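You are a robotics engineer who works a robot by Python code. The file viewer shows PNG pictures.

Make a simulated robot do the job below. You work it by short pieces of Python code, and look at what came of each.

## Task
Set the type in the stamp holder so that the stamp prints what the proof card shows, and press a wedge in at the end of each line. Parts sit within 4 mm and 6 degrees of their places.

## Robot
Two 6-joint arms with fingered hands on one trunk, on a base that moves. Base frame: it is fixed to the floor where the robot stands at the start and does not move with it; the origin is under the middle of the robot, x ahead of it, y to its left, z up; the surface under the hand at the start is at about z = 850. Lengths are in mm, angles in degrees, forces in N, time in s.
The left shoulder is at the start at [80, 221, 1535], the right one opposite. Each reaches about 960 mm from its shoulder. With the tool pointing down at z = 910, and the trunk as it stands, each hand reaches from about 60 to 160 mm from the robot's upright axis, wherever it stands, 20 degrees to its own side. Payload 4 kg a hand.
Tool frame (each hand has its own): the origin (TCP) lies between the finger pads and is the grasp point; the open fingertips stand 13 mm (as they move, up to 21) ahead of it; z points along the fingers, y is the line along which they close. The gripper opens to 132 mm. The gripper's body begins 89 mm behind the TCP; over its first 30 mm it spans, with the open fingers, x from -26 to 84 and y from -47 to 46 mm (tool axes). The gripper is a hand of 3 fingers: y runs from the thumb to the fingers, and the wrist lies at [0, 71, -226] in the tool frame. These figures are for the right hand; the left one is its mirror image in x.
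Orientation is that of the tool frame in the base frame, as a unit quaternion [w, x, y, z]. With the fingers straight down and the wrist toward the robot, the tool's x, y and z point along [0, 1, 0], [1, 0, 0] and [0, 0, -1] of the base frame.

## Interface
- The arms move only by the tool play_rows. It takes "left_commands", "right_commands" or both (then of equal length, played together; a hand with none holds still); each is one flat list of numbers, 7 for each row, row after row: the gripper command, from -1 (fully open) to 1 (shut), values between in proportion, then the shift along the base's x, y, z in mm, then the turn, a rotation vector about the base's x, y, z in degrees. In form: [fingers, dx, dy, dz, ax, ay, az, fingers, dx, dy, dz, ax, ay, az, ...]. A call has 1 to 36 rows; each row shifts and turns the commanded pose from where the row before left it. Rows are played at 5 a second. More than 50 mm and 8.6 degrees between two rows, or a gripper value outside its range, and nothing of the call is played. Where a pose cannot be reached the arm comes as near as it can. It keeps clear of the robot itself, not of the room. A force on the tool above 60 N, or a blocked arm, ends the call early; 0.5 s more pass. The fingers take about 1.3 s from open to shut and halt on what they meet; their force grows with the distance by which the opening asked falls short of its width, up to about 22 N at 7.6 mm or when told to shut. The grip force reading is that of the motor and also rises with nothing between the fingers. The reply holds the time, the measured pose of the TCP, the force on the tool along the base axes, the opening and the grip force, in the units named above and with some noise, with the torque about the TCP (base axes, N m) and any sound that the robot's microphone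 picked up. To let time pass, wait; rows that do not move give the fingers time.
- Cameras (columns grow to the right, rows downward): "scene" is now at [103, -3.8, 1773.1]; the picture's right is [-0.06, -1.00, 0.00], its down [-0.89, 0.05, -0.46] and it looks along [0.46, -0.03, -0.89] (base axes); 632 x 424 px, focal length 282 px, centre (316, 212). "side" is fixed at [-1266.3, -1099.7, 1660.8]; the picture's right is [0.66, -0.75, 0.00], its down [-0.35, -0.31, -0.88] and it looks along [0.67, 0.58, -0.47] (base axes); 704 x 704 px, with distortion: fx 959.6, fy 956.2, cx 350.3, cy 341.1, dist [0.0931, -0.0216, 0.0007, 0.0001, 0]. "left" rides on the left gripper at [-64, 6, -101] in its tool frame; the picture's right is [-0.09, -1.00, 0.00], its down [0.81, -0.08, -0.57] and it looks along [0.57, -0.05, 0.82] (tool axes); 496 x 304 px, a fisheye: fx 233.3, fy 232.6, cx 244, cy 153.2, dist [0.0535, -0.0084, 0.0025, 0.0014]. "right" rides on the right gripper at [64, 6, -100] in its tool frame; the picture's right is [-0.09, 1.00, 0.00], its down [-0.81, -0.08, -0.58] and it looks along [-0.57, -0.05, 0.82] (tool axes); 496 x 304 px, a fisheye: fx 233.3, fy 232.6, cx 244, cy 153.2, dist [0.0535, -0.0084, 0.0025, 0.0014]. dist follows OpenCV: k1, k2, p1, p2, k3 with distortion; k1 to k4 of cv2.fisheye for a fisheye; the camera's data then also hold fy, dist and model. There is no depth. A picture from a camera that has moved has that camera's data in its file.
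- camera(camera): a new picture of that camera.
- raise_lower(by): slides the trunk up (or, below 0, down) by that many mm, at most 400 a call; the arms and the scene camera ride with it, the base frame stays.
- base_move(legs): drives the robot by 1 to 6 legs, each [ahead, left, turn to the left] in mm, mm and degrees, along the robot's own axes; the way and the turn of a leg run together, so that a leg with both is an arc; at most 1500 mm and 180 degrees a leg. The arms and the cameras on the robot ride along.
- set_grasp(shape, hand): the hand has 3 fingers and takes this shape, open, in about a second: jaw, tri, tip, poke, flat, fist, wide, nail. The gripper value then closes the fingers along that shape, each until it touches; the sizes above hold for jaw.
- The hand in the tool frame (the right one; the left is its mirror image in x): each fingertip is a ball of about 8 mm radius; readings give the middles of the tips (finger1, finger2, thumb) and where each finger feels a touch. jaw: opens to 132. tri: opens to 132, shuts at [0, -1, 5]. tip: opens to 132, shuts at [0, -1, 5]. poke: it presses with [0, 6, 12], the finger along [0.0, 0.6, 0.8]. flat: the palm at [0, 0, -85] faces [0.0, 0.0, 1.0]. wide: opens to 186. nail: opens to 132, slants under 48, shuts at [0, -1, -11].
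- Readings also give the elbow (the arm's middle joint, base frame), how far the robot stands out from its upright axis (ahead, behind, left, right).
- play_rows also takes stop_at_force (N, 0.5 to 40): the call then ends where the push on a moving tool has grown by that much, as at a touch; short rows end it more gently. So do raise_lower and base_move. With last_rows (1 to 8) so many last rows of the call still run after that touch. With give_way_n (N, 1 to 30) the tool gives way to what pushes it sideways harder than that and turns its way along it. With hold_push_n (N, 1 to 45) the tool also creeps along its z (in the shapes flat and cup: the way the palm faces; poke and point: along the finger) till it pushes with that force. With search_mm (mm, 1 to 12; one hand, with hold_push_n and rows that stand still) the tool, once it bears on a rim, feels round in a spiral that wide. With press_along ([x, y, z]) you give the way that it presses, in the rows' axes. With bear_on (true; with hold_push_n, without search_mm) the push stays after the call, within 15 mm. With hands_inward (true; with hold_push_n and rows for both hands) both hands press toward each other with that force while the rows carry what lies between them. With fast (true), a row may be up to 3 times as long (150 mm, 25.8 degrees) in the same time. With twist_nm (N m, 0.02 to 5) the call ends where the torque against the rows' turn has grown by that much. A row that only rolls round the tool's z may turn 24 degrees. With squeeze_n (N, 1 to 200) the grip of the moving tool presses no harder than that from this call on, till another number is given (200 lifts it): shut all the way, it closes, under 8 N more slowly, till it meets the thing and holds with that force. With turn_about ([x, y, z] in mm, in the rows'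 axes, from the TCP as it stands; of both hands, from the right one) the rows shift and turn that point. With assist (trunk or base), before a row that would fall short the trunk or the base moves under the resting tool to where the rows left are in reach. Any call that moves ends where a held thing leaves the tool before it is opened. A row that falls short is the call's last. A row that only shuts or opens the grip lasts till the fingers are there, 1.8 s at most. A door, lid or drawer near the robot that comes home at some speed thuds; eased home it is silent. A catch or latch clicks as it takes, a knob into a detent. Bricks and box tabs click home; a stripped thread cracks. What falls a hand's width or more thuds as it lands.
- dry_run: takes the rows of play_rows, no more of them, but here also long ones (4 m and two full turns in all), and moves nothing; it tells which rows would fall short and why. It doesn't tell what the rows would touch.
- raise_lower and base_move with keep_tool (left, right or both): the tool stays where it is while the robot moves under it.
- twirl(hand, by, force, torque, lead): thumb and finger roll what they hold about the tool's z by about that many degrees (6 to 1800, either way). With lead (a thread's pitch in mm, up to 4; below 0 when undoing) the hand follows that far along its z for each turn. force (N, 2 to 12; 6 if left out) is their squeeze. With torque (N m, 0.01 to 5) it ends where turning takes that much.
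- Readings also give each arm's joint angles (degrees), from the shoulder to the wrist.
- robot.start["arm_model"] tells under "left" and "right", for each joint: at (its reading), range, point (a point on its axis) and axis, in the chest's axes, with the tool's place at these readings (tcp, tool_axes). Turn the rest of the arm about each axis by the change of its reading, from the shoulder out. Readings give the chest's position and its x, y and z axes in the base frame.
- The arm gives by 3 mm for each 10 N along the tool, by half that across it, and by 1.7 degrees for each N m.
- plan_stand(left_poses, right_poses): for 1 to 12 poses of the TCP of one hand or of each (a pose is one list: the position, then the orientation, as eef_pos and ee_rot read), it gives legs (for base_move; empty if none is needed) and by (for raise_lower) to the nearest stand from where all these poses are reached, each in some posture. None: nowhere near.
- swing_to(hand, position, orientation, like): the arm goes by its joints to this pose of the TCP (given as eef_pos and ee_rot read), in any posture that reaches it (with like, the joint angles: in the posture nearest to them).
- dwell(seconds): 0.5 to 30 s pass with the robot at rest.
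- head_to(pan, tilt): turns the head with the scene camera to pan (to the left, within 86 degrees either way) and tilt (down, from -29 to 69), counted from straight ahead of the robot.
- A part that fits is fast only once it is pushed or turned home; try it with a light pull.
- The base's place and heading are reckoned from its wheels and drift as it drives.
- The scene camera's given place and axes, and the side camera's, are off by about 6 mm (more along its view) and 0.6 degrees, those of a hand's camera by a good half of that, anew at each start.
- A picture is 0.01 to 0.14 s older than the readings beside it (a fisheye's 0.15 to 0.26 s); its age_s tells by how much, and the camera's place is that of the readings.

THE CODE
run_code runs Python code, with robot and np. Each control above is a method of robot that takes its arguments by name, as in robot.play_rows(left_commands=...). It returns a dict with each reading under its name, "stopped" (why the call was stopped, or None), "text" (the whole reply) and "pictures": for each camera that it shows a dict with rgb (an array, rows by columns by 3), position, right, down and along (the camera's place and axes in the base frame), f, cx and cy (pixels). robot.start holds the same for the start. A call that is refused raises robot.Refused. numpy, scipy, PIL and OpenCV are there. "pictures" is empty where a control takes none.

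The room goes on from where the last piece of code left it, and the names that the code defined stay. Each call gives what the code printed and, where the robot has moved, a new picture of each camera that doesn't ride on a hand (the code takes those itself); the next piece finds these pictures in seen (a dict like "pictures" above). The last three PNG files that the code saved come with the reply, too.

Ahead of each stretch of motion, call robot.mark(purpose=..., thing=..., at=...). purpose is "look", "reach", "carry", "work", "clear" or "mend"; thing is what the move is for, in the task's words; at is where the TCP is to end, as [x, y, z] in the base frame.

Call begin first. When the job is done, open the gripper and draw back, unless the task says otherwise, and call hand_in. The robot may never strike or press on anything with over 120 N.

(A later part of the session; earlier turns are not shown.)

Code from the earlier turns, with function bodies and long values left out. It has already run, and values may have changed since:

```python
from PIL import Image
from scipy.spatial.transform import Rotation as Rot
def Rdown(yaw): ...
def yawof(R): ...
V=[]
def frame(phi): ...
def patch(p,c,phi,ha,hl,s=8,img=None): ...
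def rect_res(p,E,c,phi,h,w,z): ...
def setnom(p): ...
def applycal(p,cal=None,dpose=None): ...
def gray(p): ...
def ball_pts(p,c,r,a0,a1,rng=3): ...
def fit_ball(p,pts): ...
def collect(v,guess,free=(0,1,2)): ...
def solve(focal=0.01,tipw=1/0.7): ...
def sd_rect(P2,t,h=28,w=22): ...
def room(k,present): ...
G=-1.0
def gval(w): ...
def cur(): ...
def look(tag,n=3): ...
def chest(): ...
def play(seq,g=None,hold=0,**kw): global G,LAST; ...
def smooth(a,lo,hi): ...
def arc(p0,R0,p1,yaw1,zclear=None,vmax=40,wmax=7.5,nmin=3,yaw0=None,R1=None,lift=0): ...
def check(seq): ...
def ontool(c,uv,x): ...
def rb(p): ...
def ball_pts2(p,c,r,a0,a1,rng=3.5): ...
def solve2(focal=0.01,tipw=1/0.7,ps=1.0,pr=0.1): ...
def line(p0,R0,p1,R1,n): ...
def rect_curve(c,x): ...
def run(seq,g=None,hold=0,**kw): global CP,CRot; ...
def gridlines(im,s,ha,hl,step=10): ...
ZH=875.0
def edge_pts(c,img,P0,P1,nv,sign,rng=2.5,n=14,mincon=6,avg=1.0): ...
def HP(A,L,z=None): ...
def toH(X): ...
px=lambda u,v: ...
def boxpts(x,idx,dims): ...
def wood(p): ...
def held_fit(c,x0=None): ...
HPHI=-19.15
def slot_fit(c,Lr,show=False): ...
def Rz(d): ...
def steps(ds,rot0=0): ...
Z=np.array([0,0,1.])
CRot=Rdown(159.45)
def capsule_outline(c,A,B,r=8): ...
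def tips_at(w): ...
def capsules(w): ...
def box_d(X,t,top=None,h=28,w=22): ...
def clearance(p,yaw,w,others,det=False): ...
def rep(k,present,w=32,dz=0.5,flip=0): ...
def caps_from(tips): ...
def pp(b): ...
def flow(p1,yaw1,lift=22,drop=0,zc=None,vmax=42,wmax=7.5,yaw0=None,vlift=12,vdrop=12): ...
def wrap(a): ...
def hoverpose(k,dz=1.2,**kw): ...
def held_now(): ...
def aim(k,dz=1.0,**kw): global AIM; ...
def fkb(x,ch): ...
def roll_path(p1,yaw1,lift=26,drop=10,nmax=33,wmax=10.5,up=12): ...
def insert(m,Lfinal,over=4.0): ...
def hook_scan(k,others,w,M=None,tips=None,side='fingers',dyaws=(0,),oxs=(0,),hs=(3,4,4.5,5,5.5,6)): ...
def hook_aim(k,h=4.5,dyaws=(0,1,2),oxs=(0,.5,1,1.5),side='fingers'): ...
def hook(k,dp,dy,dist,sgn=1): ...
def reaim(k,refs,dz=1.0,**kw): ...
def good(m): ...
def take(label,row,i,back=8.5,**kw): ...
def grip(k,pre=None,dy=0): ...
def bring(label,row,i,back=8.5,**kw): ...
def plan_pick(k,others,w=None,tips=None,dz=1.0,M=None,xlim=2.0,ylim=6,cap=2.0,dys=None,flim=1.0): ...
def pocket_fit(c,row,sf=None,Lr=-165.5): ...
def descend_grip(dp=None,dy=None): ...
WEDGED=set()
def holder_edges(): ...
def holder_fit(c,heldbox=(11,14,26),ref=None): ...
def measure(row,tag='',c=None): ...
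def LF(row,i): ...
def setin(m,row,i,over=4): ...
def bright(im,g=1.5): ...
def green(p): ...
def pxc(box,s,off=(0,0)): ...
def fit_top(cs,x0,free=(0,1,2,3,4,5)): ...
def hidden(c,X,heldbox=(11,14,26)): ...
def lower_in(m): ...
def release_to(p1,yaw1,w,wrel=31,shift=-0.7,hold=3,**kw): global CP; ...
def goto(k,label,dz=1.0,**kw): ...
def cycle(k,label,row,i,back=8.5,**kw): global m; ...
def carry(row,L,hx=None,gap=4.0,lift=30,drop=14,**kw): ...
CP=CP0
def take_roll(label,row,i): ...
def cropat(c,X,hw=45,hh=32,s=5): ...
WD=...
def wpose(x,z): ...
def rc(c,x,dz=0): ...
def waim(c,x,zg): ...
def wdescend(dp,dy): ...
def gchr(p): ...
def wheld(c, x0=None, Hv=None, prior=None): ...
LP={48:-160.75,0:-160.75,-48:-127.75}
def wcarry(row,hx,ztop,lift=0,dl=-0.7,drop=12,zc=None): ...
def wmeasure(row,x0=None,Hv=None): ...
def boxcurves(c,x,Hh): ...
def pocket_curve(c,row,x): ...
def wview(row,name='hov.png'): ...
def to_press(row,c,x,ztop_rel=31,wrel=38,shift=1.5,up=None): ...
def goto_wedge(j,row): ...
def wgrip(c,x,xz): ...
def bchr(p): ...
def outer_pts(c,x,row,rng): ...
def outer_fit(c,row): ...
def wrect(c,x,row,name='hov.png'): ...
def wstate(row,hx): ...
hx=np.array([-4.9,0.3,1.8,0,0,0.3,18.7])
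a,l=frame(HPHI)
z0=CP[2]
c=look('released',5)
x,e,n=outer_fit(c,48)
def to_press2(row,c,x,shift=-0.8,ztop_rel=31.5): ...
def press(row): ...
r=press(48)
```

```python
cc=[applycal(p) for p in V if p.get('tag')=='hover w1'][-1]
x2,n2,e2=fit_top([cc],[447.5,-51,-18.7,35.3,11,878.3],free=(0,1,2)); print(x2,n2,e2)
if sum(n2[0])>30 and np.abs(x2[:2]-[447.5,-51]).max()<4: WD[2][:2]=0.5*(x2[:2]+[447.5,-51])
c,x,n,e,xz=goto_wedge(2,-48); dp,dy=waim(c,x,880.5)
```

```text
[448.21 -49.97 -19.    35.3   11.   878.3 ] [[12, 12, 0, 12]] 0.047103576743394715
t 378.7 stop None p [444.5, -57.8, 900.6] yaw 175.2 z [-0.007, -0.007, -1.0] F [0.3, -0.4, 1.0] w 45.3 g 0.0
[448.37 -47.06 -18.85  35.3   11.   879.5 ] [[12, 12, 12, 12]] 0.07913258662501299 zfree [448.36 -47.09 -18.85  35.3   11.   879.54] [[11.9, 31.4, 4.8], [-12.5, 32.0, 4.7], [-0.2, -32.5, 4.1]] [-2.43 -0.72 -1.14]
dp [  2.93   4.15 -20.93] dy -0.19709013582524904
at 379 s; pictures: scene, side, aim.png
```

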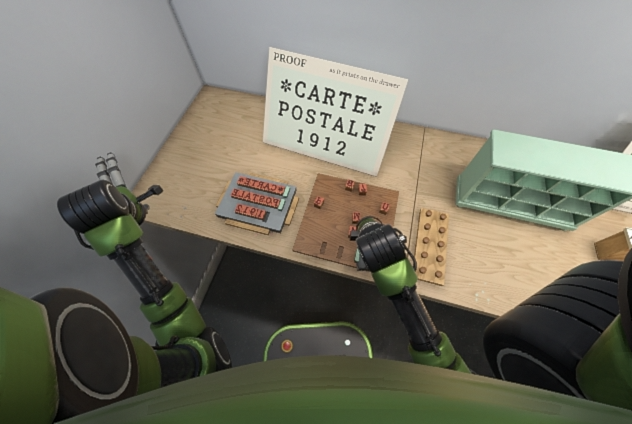

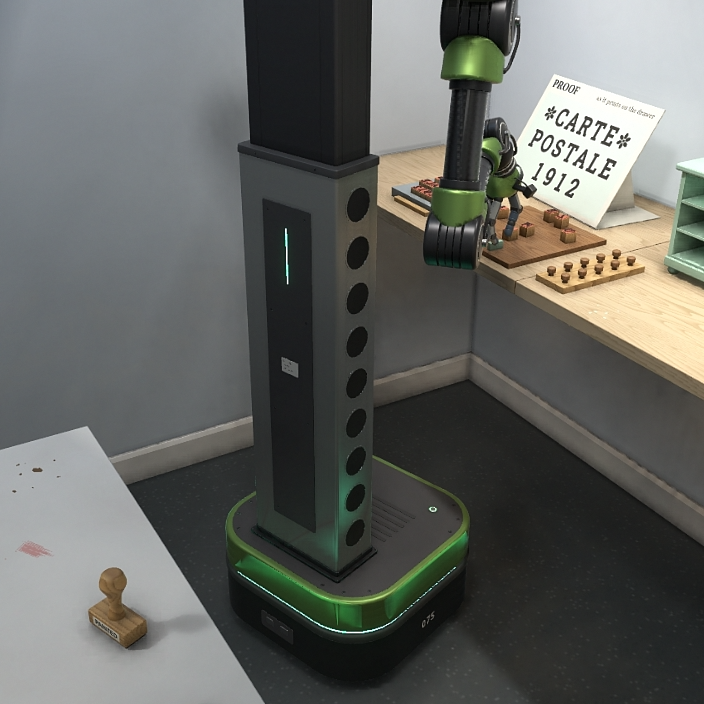

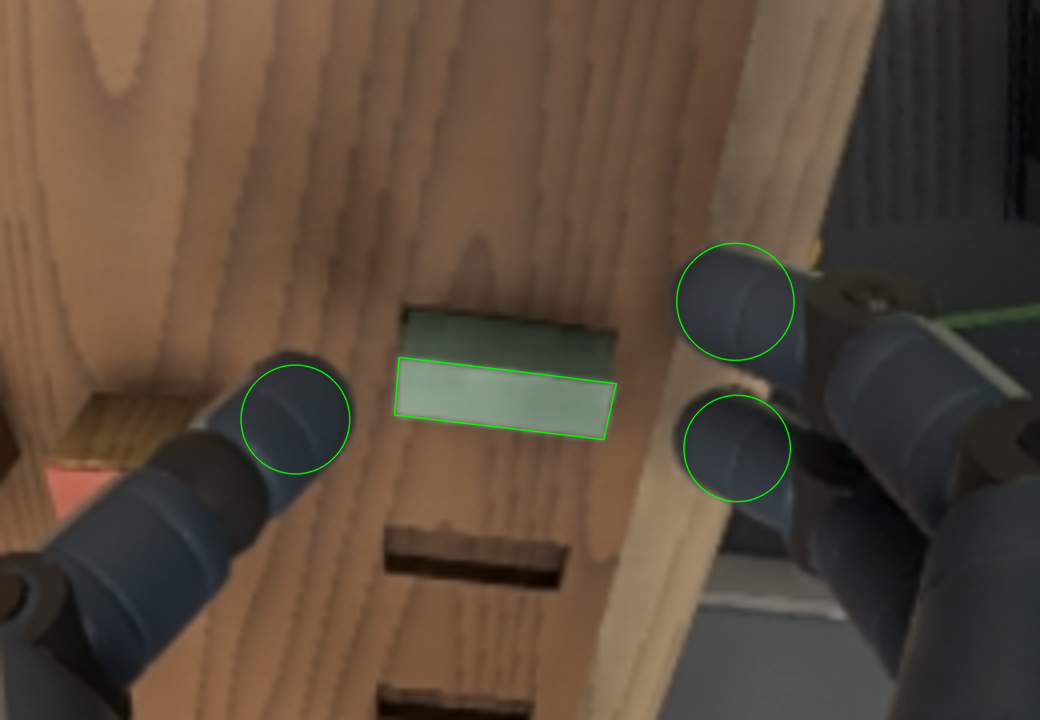

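```python
xz=xz.copy(); xz[5]=878.5; xz[:2]+=[0.15,0.45]
g=wgrip(c,x,xz); print(g[1:])
```

```text
dp [  3.03   4.44 -20.36] dy -0.19709013582524904
t 380.3 stop None p [447.9, -53.4, 879.2] yaw 175.2 z [-0.009, -0.008, -1.0] F [0.1, -0.2, 0.1] w 45.3 g 0.1
t 382.4 stop None p [448.1, -53.2, 879.3] yaw 175.2 z [-0.007, -0.007, -1.0] F [-0.9, -1.1, -0.2] w 28.0 g 5.2
   right_touch [None, [-9.9, 19.4, 5.3], [-1.9, -13.9, 3.9]]
[[12.2, 17.9, 3.8], [-11.6, 25.9, 6.0], [0.1, -21.9, 4.3]] [446.03 -45.95 -18.27  35.3   11.   880.05] [[12, 12, 12, 12]] 0.13470015901499943 in tool [-6.61  2.56  1.47]
(array([-6.61,  2.56,  1.47]), np.float64(-0.47894713047273285))
at 382 s; pictures: scene, side, aim.png
```

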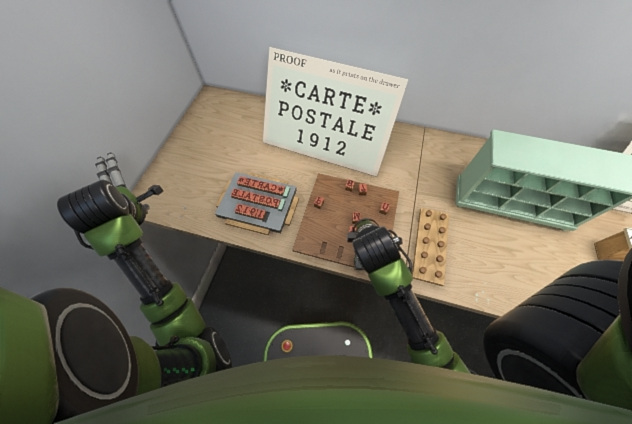

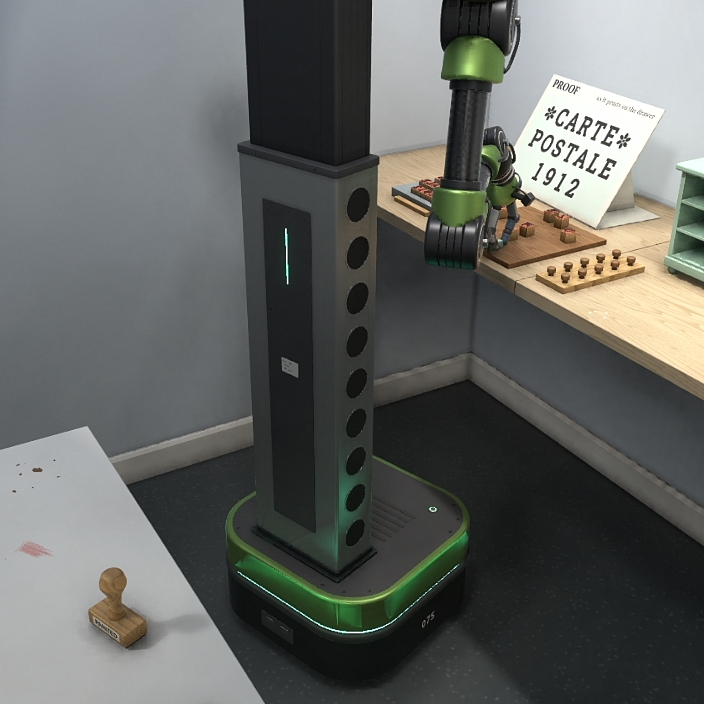

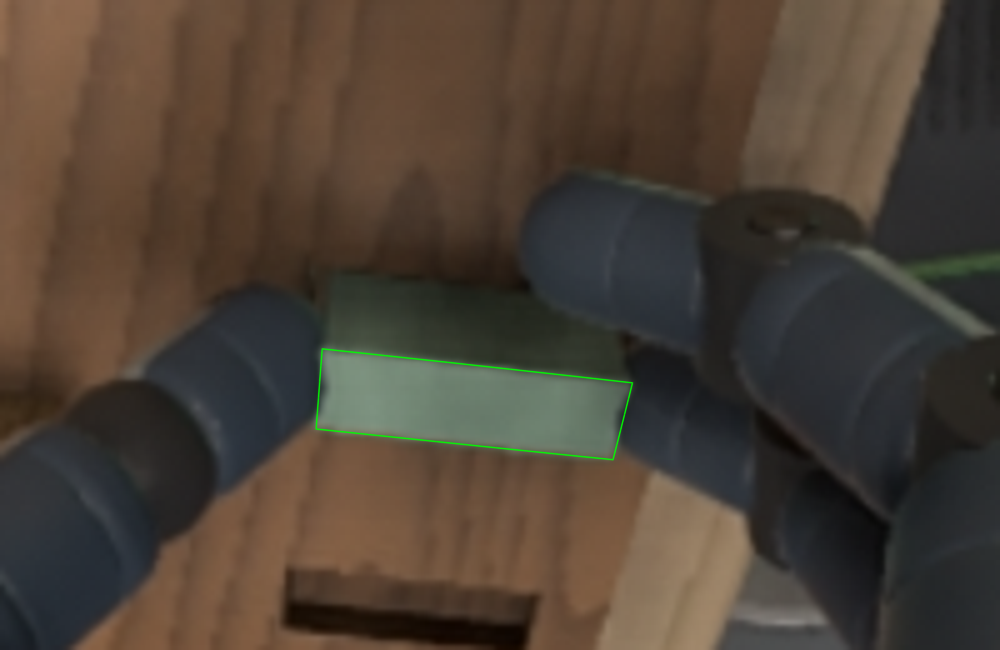

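```python
robot.mark(purpose='carry',thing='wedge to the end of line 3',at=HP(-48,-133.7,896).tolist())
hx=np.array([-5.8,0.8,1.2,0,0,0.2,18.7])
r=wcarry(-48,hx,ZH+28,lift=18,dl=-0.3,drop=10,zc=928)
c,x,h,tp,lw=wstate(-48,hx)
try: print(holder_fit(c,heldbox=None,ref=(-48,LP[-48]))[:3])
except Exception as ex: print(ex)
```

```text
t 385.9 stop None p [583.4, 204.2, 902.5] yaw 175.2 z [-0.01, -0.004, -1.0] F [-1.3, -0.5, -1.1] w 28.5 g 6.9
   right_touch [None, [-10.3, 19.3, 5.1], [-2.4, -15.1, 3.5]]
holder [-0.03 -1.72  0.26 -0.71] 0.05 {'far': 30, 'near': 14, 'right': 30} tips [[11.8, 19.2, 4.1], [-11.3, 26.1, 6.4], [0.6, -21.8, 4.0]]
cam [ 10.13 -74.63 137.98] tcp [ 1.23 -6.72 28.57]
[-4.31  1.16 -1.3   0.14  0.48  0.75 18.73] [9, 14, 12, 5, 5, 3] top [-0.96 -2.82 29.85] low [-1.07 -3.11 11.13] dphi -0.5172857115349875
need at least one array to concatenate
at 386 s; pictures: scene, side, hov.png
```

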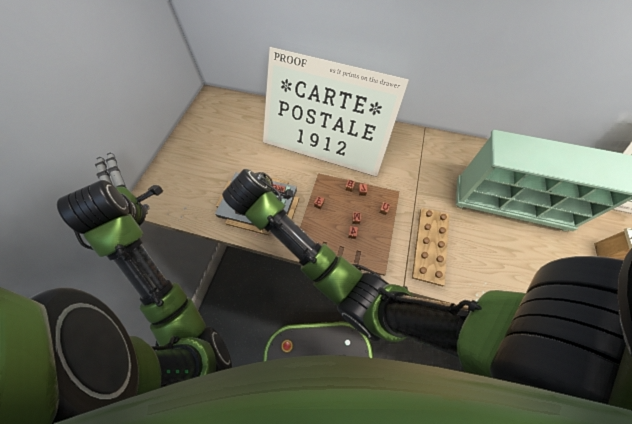

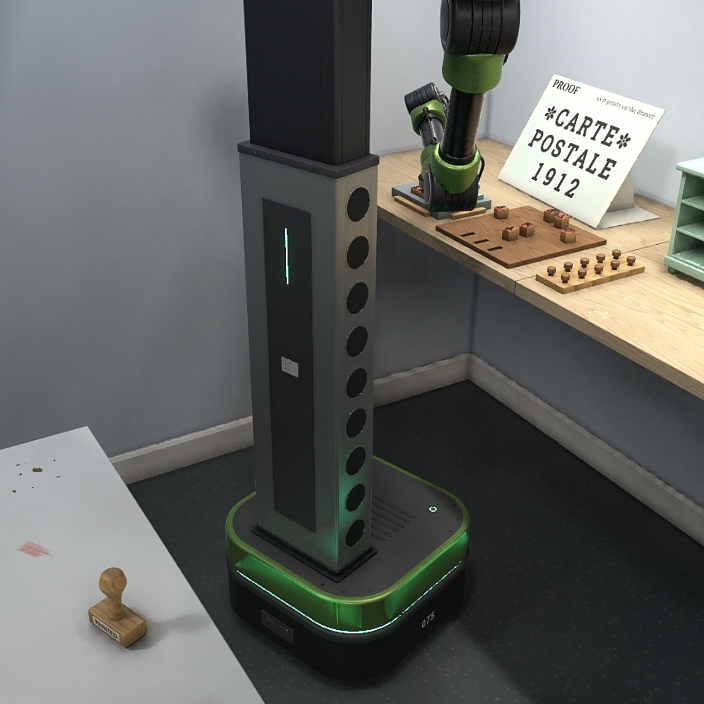

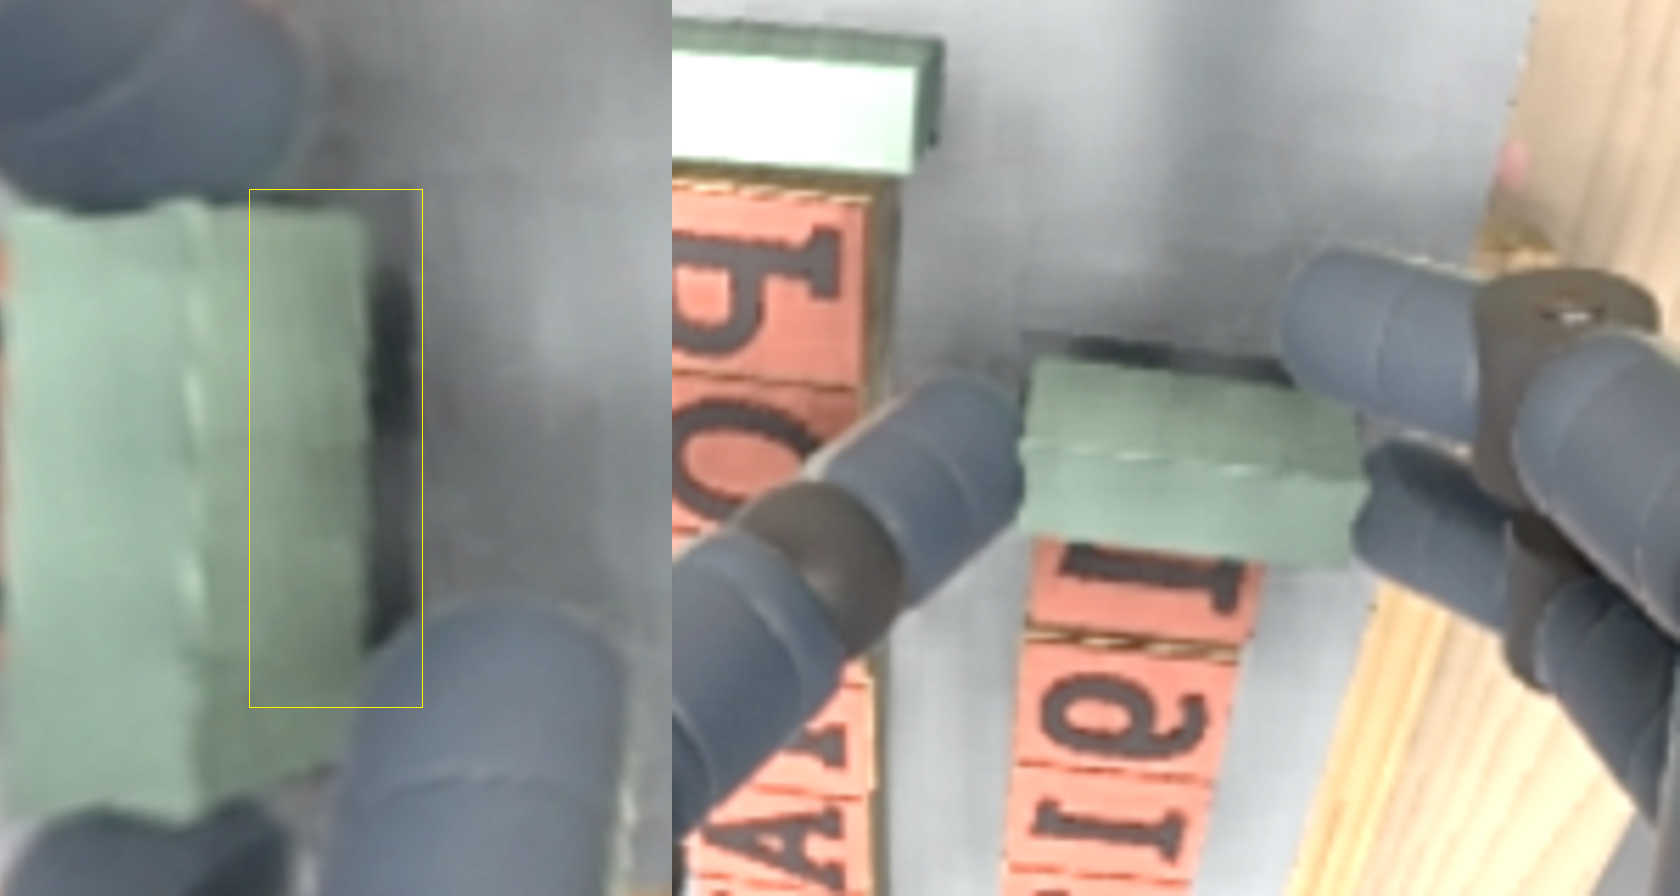

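```python
a,l=frame(HPHI); z0=CP[2]
r=run(steps([l*1.5+a*1.1-Z*0.6,-Z*0.9]+[-Z*1.2]*5),stop_at_force=2.5,hold=2); print('went',z0-CP[2])
c,x,h,tp,lw=wstate(-48,hx)
```

```text
t 387.9 stop None p [585.2, 206.5, 895.9] yaw 175.2 z [-0.01, -0.004, -1.0] F [0.2, 0.6, 0.2] w 29.2 g 6.2
   right_touch [None, [-10.1, 19.0, 5.2], [-2.0, -15.0, 4.4]]
went 7.500000000000227
holder [-0.93 -0.65  0.3  -0.84] 0.05 {'far': 29, 'near': 14, 'right': 30} tips [[11.8, 19.2, 4.1], [-11.8, 25.7, 6.1], [0.6, -21.8, 4.0]]
cam [ 11.35 -72.62 131.12] tcp [ 2.29 -4.81 21.65]
[-3.34  1.48 -2.7   0.18 -0.21  1.46 18.72] [14, 14, 12, 5, 5, 3] top [ 0.03 -1.93 24.34] low [-0.07 -2.01  5.62] dphi -1.17779023553777
at 388 s; pictures: scene, side, hov.png
```

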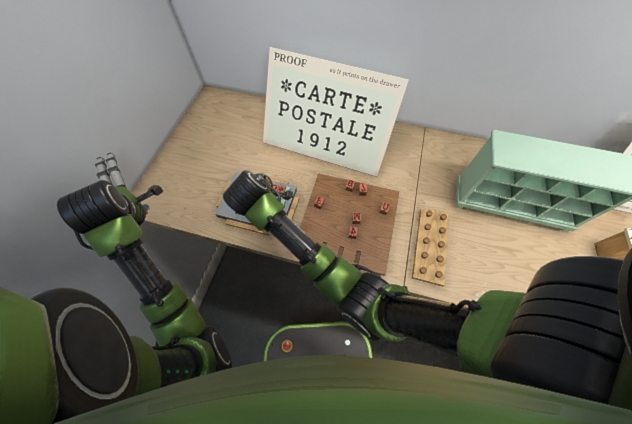

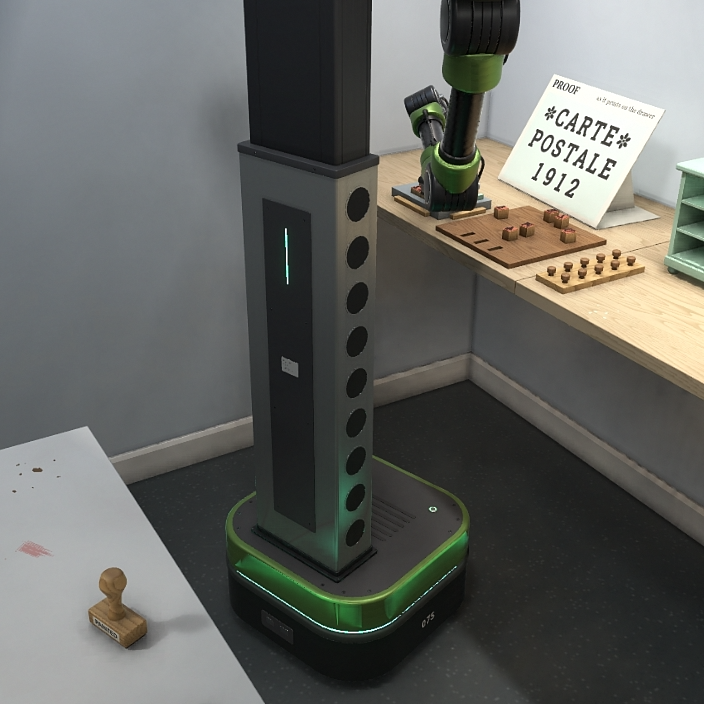

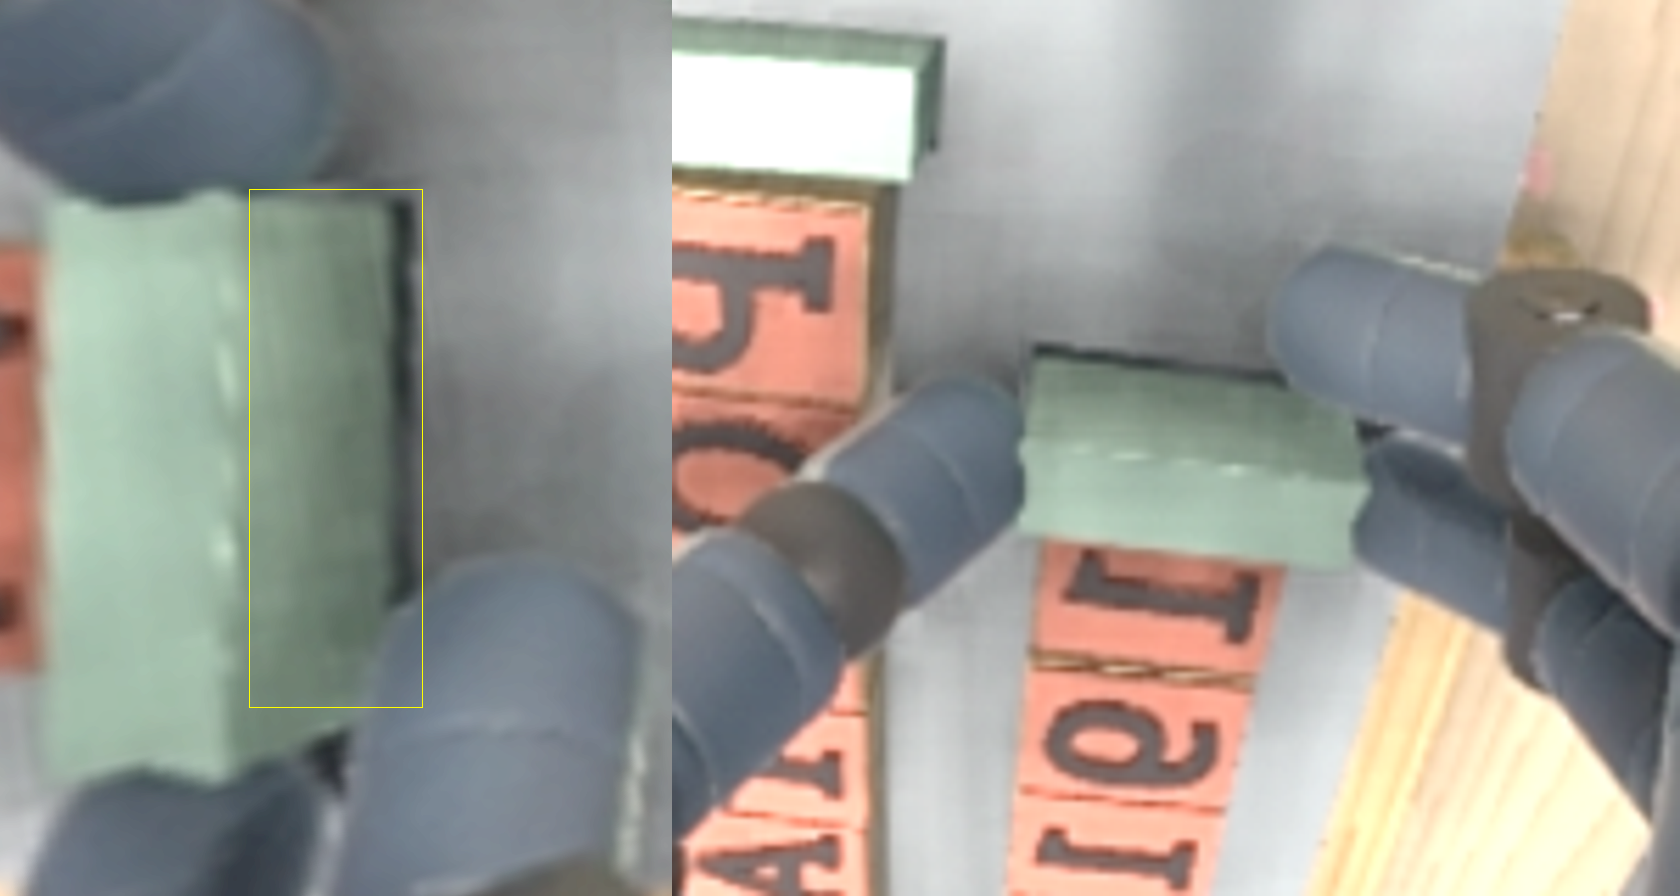

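```python
a,l=frame(HPHI)
r=run(steps([l*0.5-Z*0.8,-Z*1.0]),stop_at_force=2.5)
if not r['stopped']:
    yv=CRot[:,1]
    r=run(steps([yv*1.2,yv*2.1]),[G,gval(37)],hold=3)
c=look('released',5); x,e,n=outer_fit(c,-48); print(x,e,n,c['tips'].tolist()); wrect(c,x,-48)
```

```text
t 388.6 stop None p [585.6, 207.6, 895.2] yaw 175.2 z [-0.01, -0.004, -1.0] F [0.2, -0.7, 0.1] w 29.2 g 6.5
   right_touch [None, [-10.3, 18.5, 5.0], [-2.0, -15.1, 3.2]]
t 390.1 stop None p [582.1, 208.7, 892.8] yaw 175.2 z [-0.01, -0.004, -1.0] F [1.4, -0.3, -0.2] w 37.1 g 0.0
   right_touch [None, None, [-1.6, -17.7, 3.1]]
[-2.35  0.31  0.12 -0.39] 0.05193230724451241 {'far': 10, 'near': 14, 'right': 30} [[11.7, 22.7, 3.7], [-12.2, 27.5, 5.2], [-0.9, -26.0, 3.0]]
cam [  7.8  -71.8  128.16] tcp [-1.01 -3.97 18.69]
at 390 s; pictures: scene, side, hov.png
```

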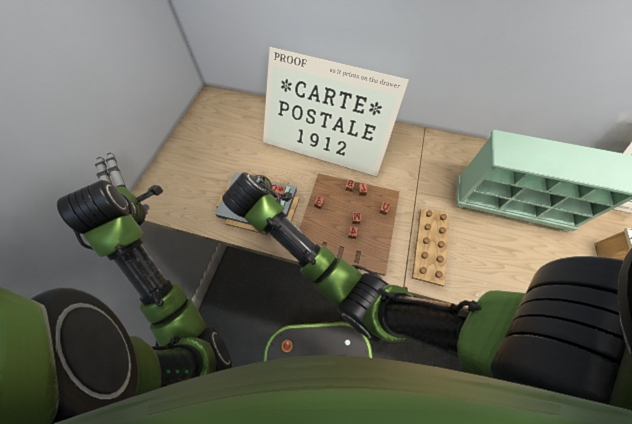

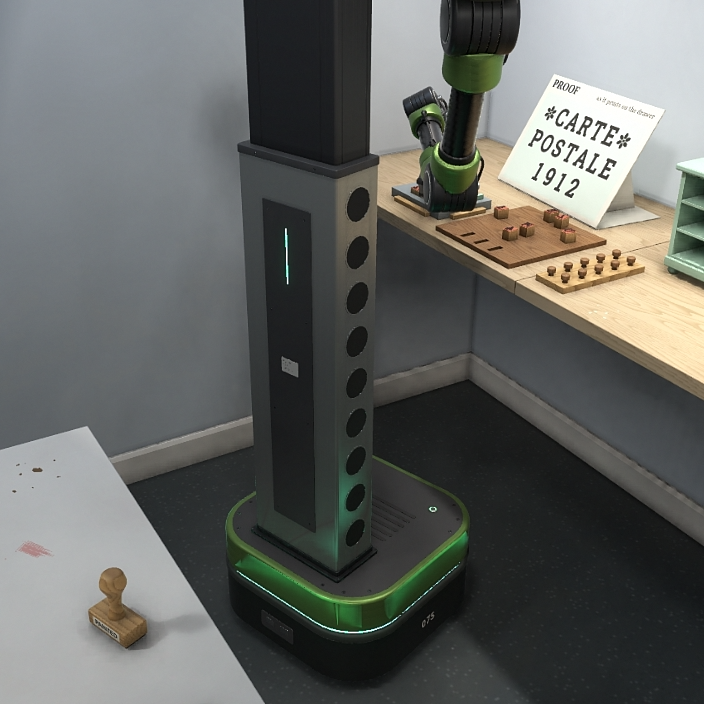

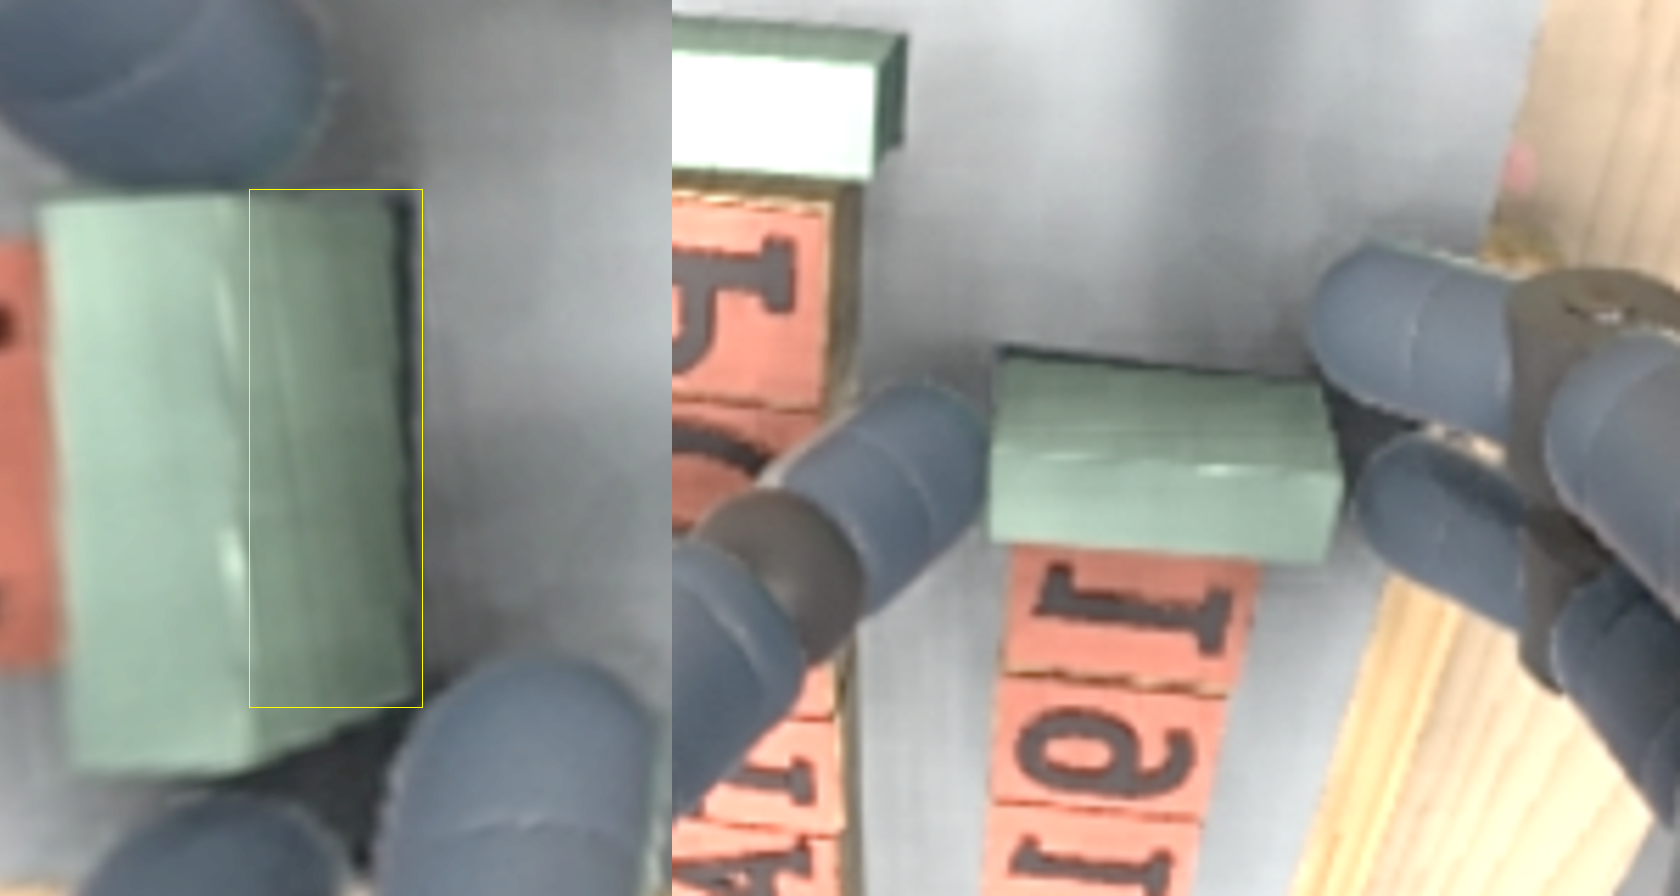

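```python
c=look('released 2',4); x,e,n=outer_fit(c,-48); print(x,e,n); wrect(c,x,-48)
```

```text
[-2.34  0.31  0.12 -0.37] 0.04990668462146927 {'far': 10, 'near': 14, 'right': 30}
cam [  7.79 -71.8  128.15] tcp [-1.02 -3.97 18.67]
at 390 s; pictures: hov.png
```

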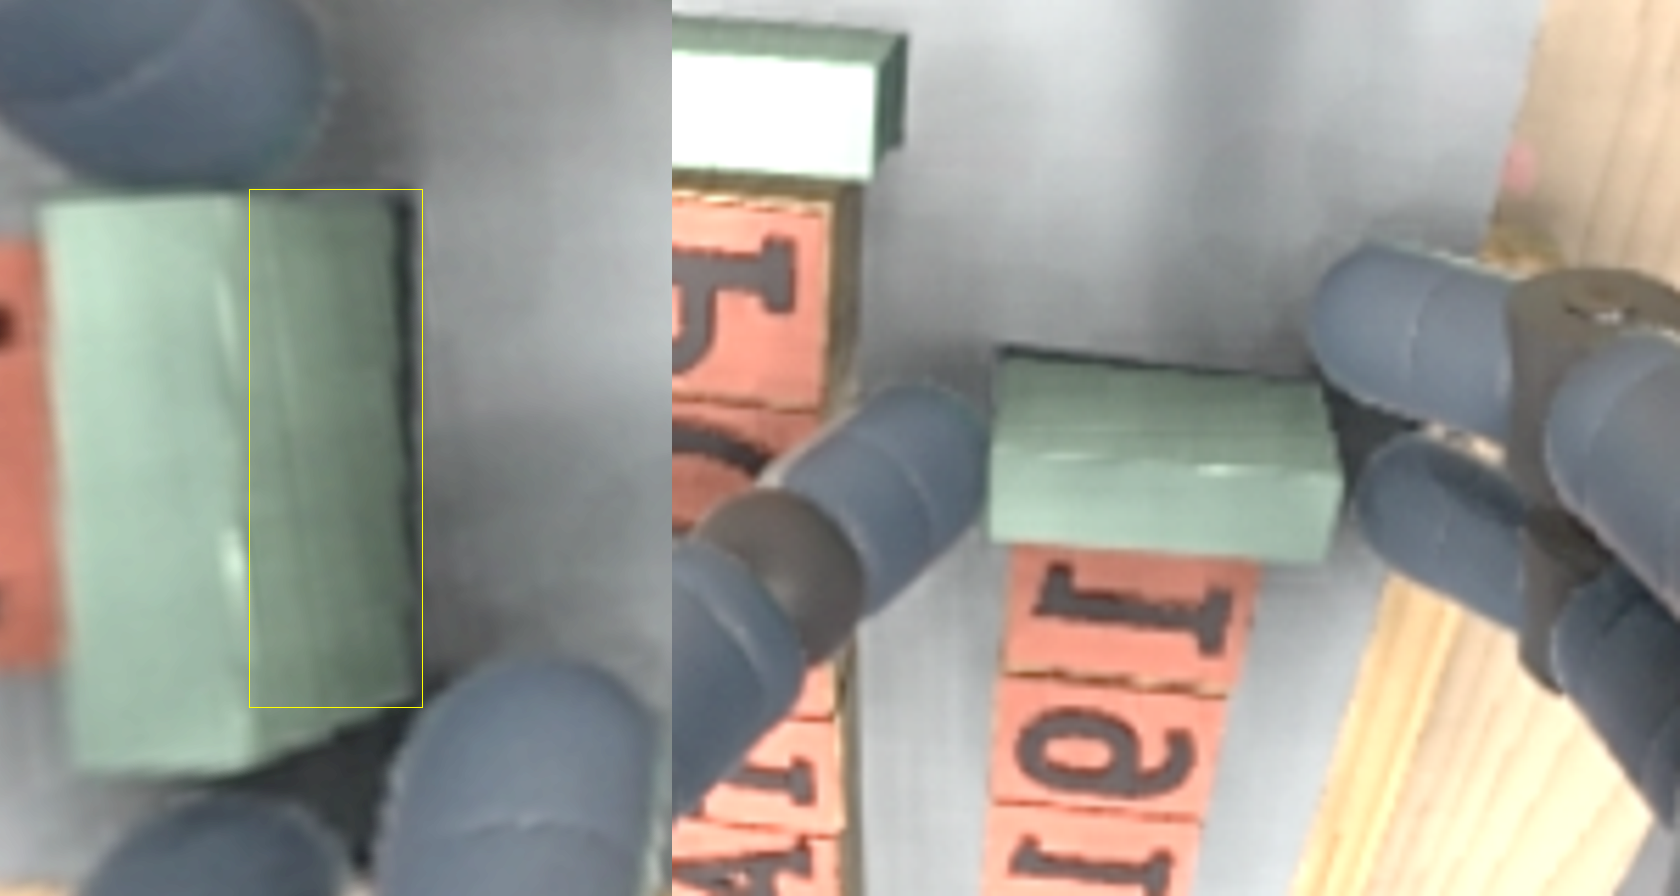

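```python
yv=CRot[:,1]
r=run(steps([-yv*1.4+Z*0.8]),hold=3)
c=look('released 3',4); x,e,n=outer_fit(c,-48); print(x,e,n); wrect(c,x,-48)
```

```text
t 391.3 stop None p [583.7, 207.7, 893.5] yaw 175.2 z [-0.01, -0.004, -1.0] F [-0.7, 0.9, 0.4] w 36.7 g 0.0
   right_touch [None, None, [1.9, -36.0, 4.1]]
[ 0.03 -1.08  0.21 -1.04] 0.03619573753013972 {'far': 30, 'near': 14, 'right': 30}
cam [  8.9  -71.64 128.61] tcp [ 0.21 -3.78 19.15]
at 391 s; pictures: scene, side, hov.png
```

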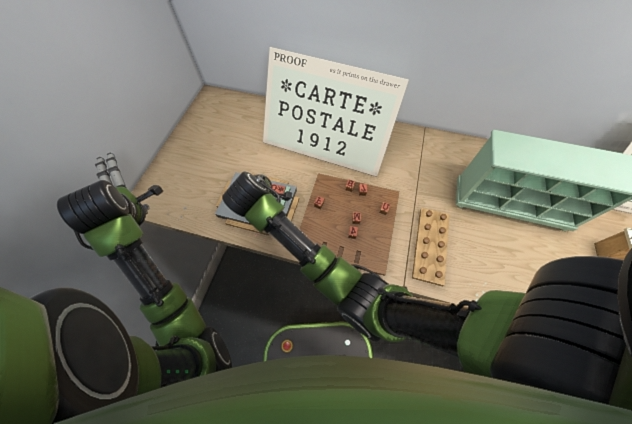

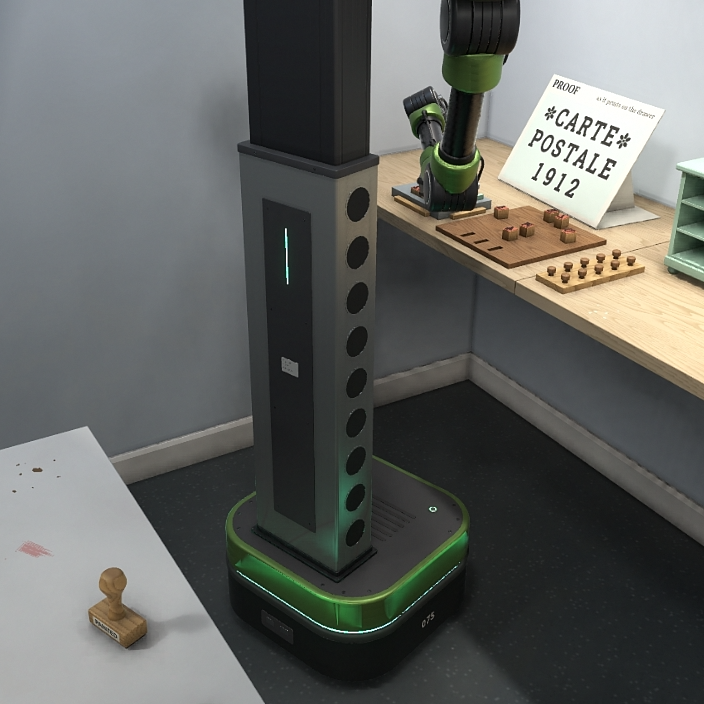

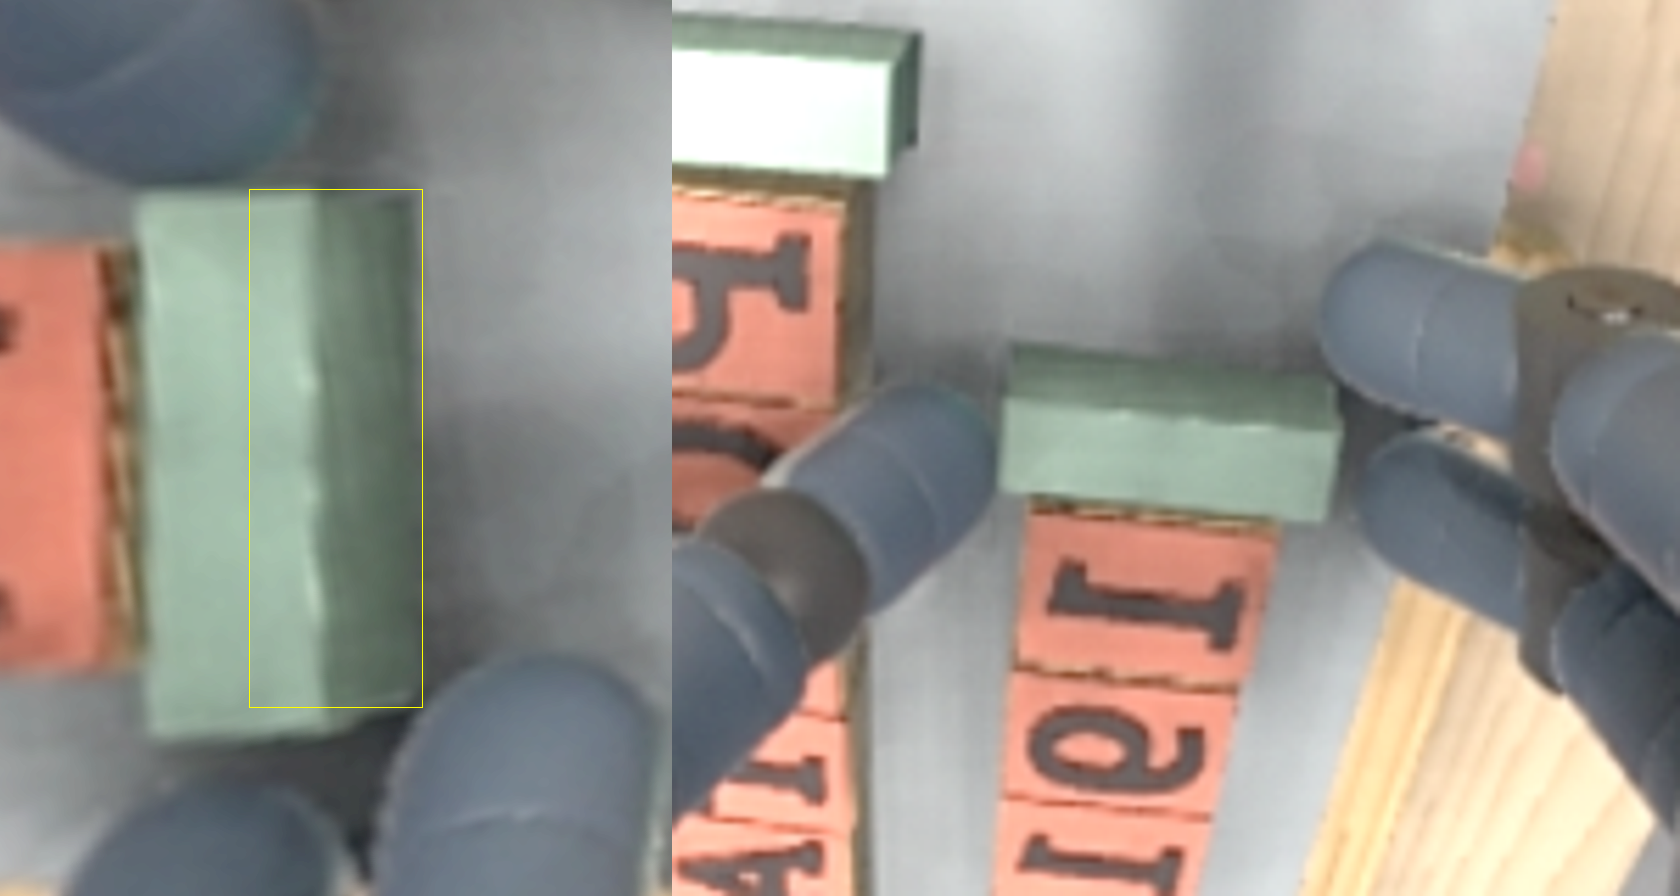

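```python
WEDGED.add(-48)
r=to_press2(-48,c,x,shift=0.3); r=press(-48)
```

```text
t 393.5 stop None p [584.6, 204.8, 906.8] yaw -173.2 z [-0.009, -0.01, -1.0] F [-0.6, 0.2, -0.2] w 9.9 g 0.0
tips over pocket [[-2.3, -22.4, 28.6], [-13.9, -0.4, 28.5], [10.2, -1.8, 28.9]] [-1.34 -1.29  0.25  0.06] {'far': 30, 'near': 9, 'right': 27}
t 396.5 stop stopped in row 13 (right hand): the force on the tool changed by as much as was asked; the commanded pose now lies on the row's line, as far along as the tool got p [586.5, 205.2, 900.5] yaw -173.2 z [-0.007, -0.005, -1.0] F [-1.9, -0.7, 4.2] w 7.3 g 0.0
   right_touch [None, [-13.7, 10.9, 14.4], [-2.1, -13.0, 15.1]]
   heard snap
went 7.5546791655718835 heard snap
cam [ 26.2  -70.84 135.55] tcp [ 3.88 -5.77 26.32]
at 397 s; pictures: scene, side, hov.png
```

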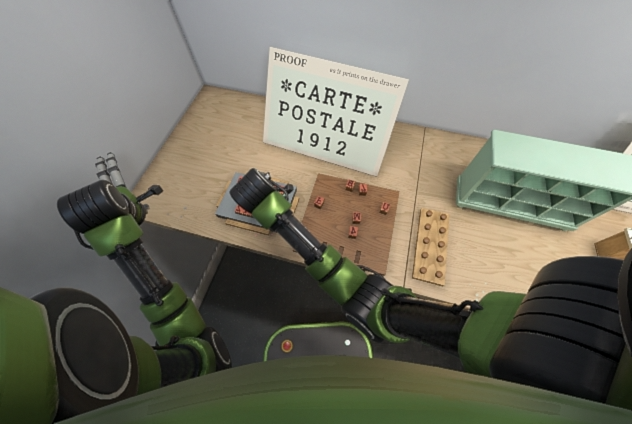

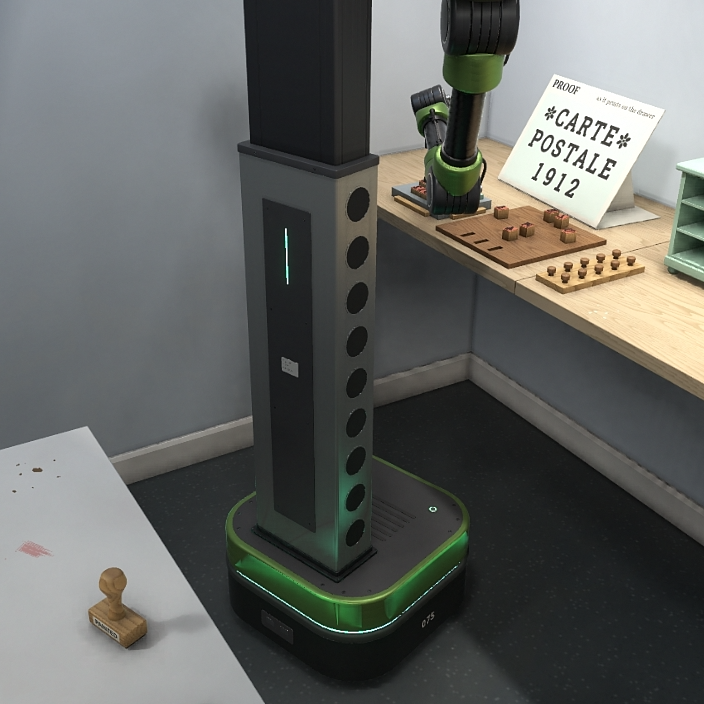

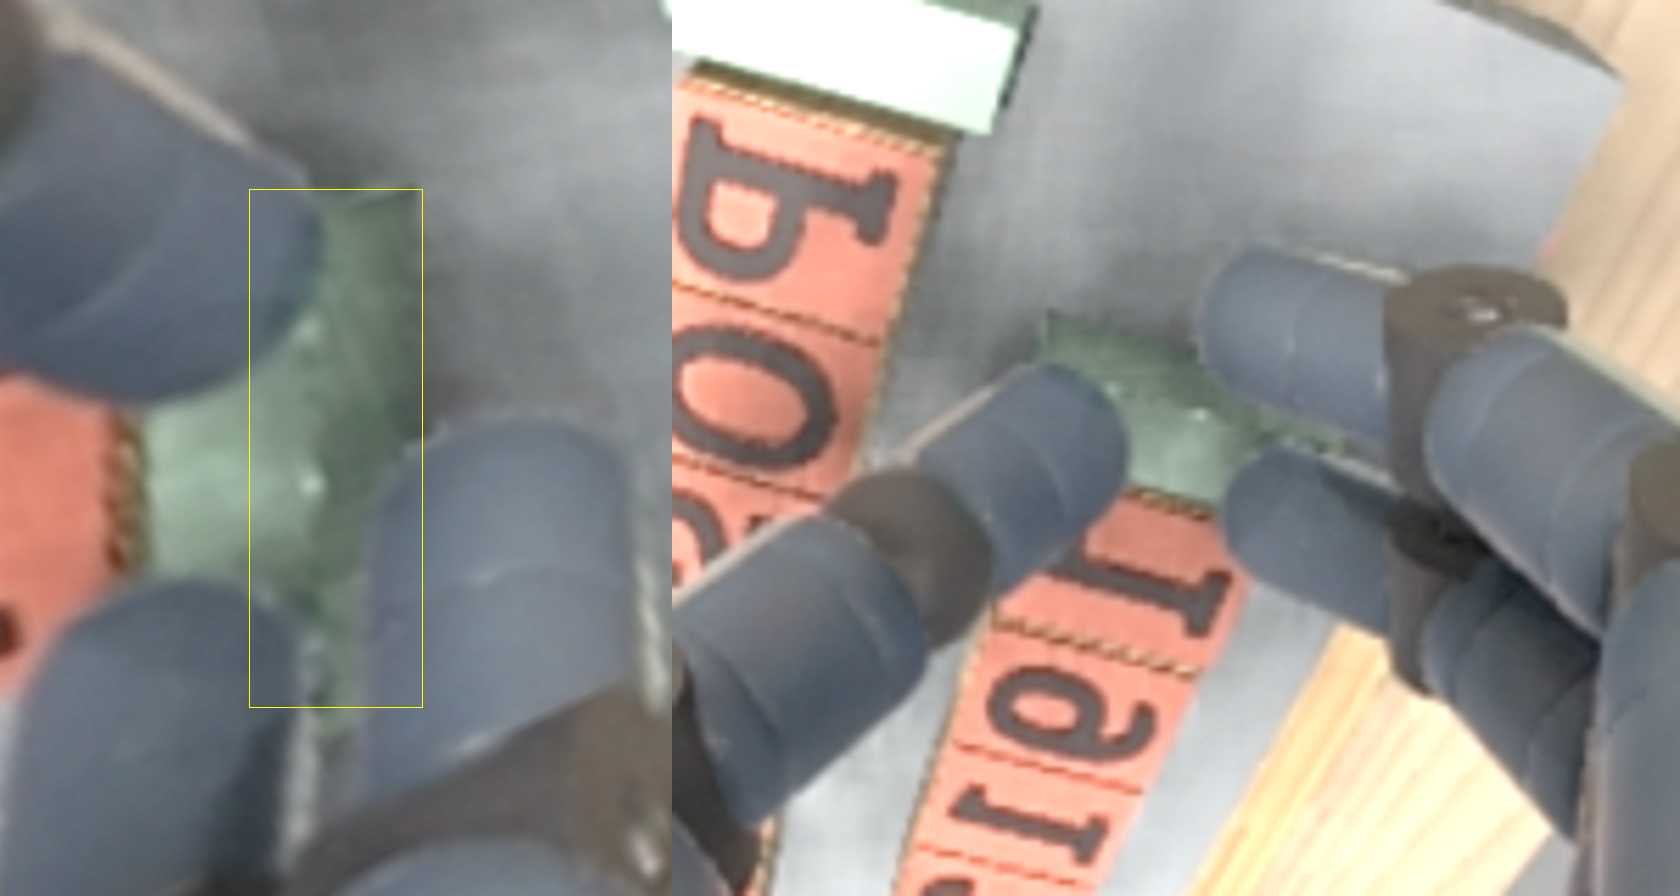

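```python
p1=HP(-35,-185,1015); y1=HPHI+180+4
seq=flow(p1,y1,lift=25,drop=0,zc=985,yaw0=yawof(CRot)%360); ck=check(seq); print(ck,len(seq))
assert ck[0]>0.5
robot.mark(purpose='clear',thing='stamp holder',at=p1.tolist())
n=len(seq)-1; r=run(seq,[G]*3+[-1.0]*(n-3),hold=5)
c=look('final',6); cF=c
Image.fromarray(c['rgb']).resize((992,608),Image.BICUBIC).save('hov.png')
x,e,n=outer_fit(c,0); print(x,e,n)
im=patch(c,HP(x[0],-85+x[1],ZH+x[3]+12),HPHI+x[2],90,108,4); im=np.clip(255*(im/190.)**.8,0,255).astype(np.uint8)
Image.fromarray(np.hstack([im,im[:,::-1]])).save('set.png')
```

```text
(np.float64(12.089403157511356), 'J6:12') 9
t 399.3 stop None p [579.3, 154.7, 1011.3] yaw 165.0 z [-0.004, -0.001, -1.0] F [-0.2, 0.7, 0.3] w 131.1 g 0.0
[-0.68 -1.58  0.06 -0.17] 0.0707541795378335 {'far': 30, 'near': 30, 'right': 30}
at 399 s; pictures: scene, side, hov.png, set.png
```

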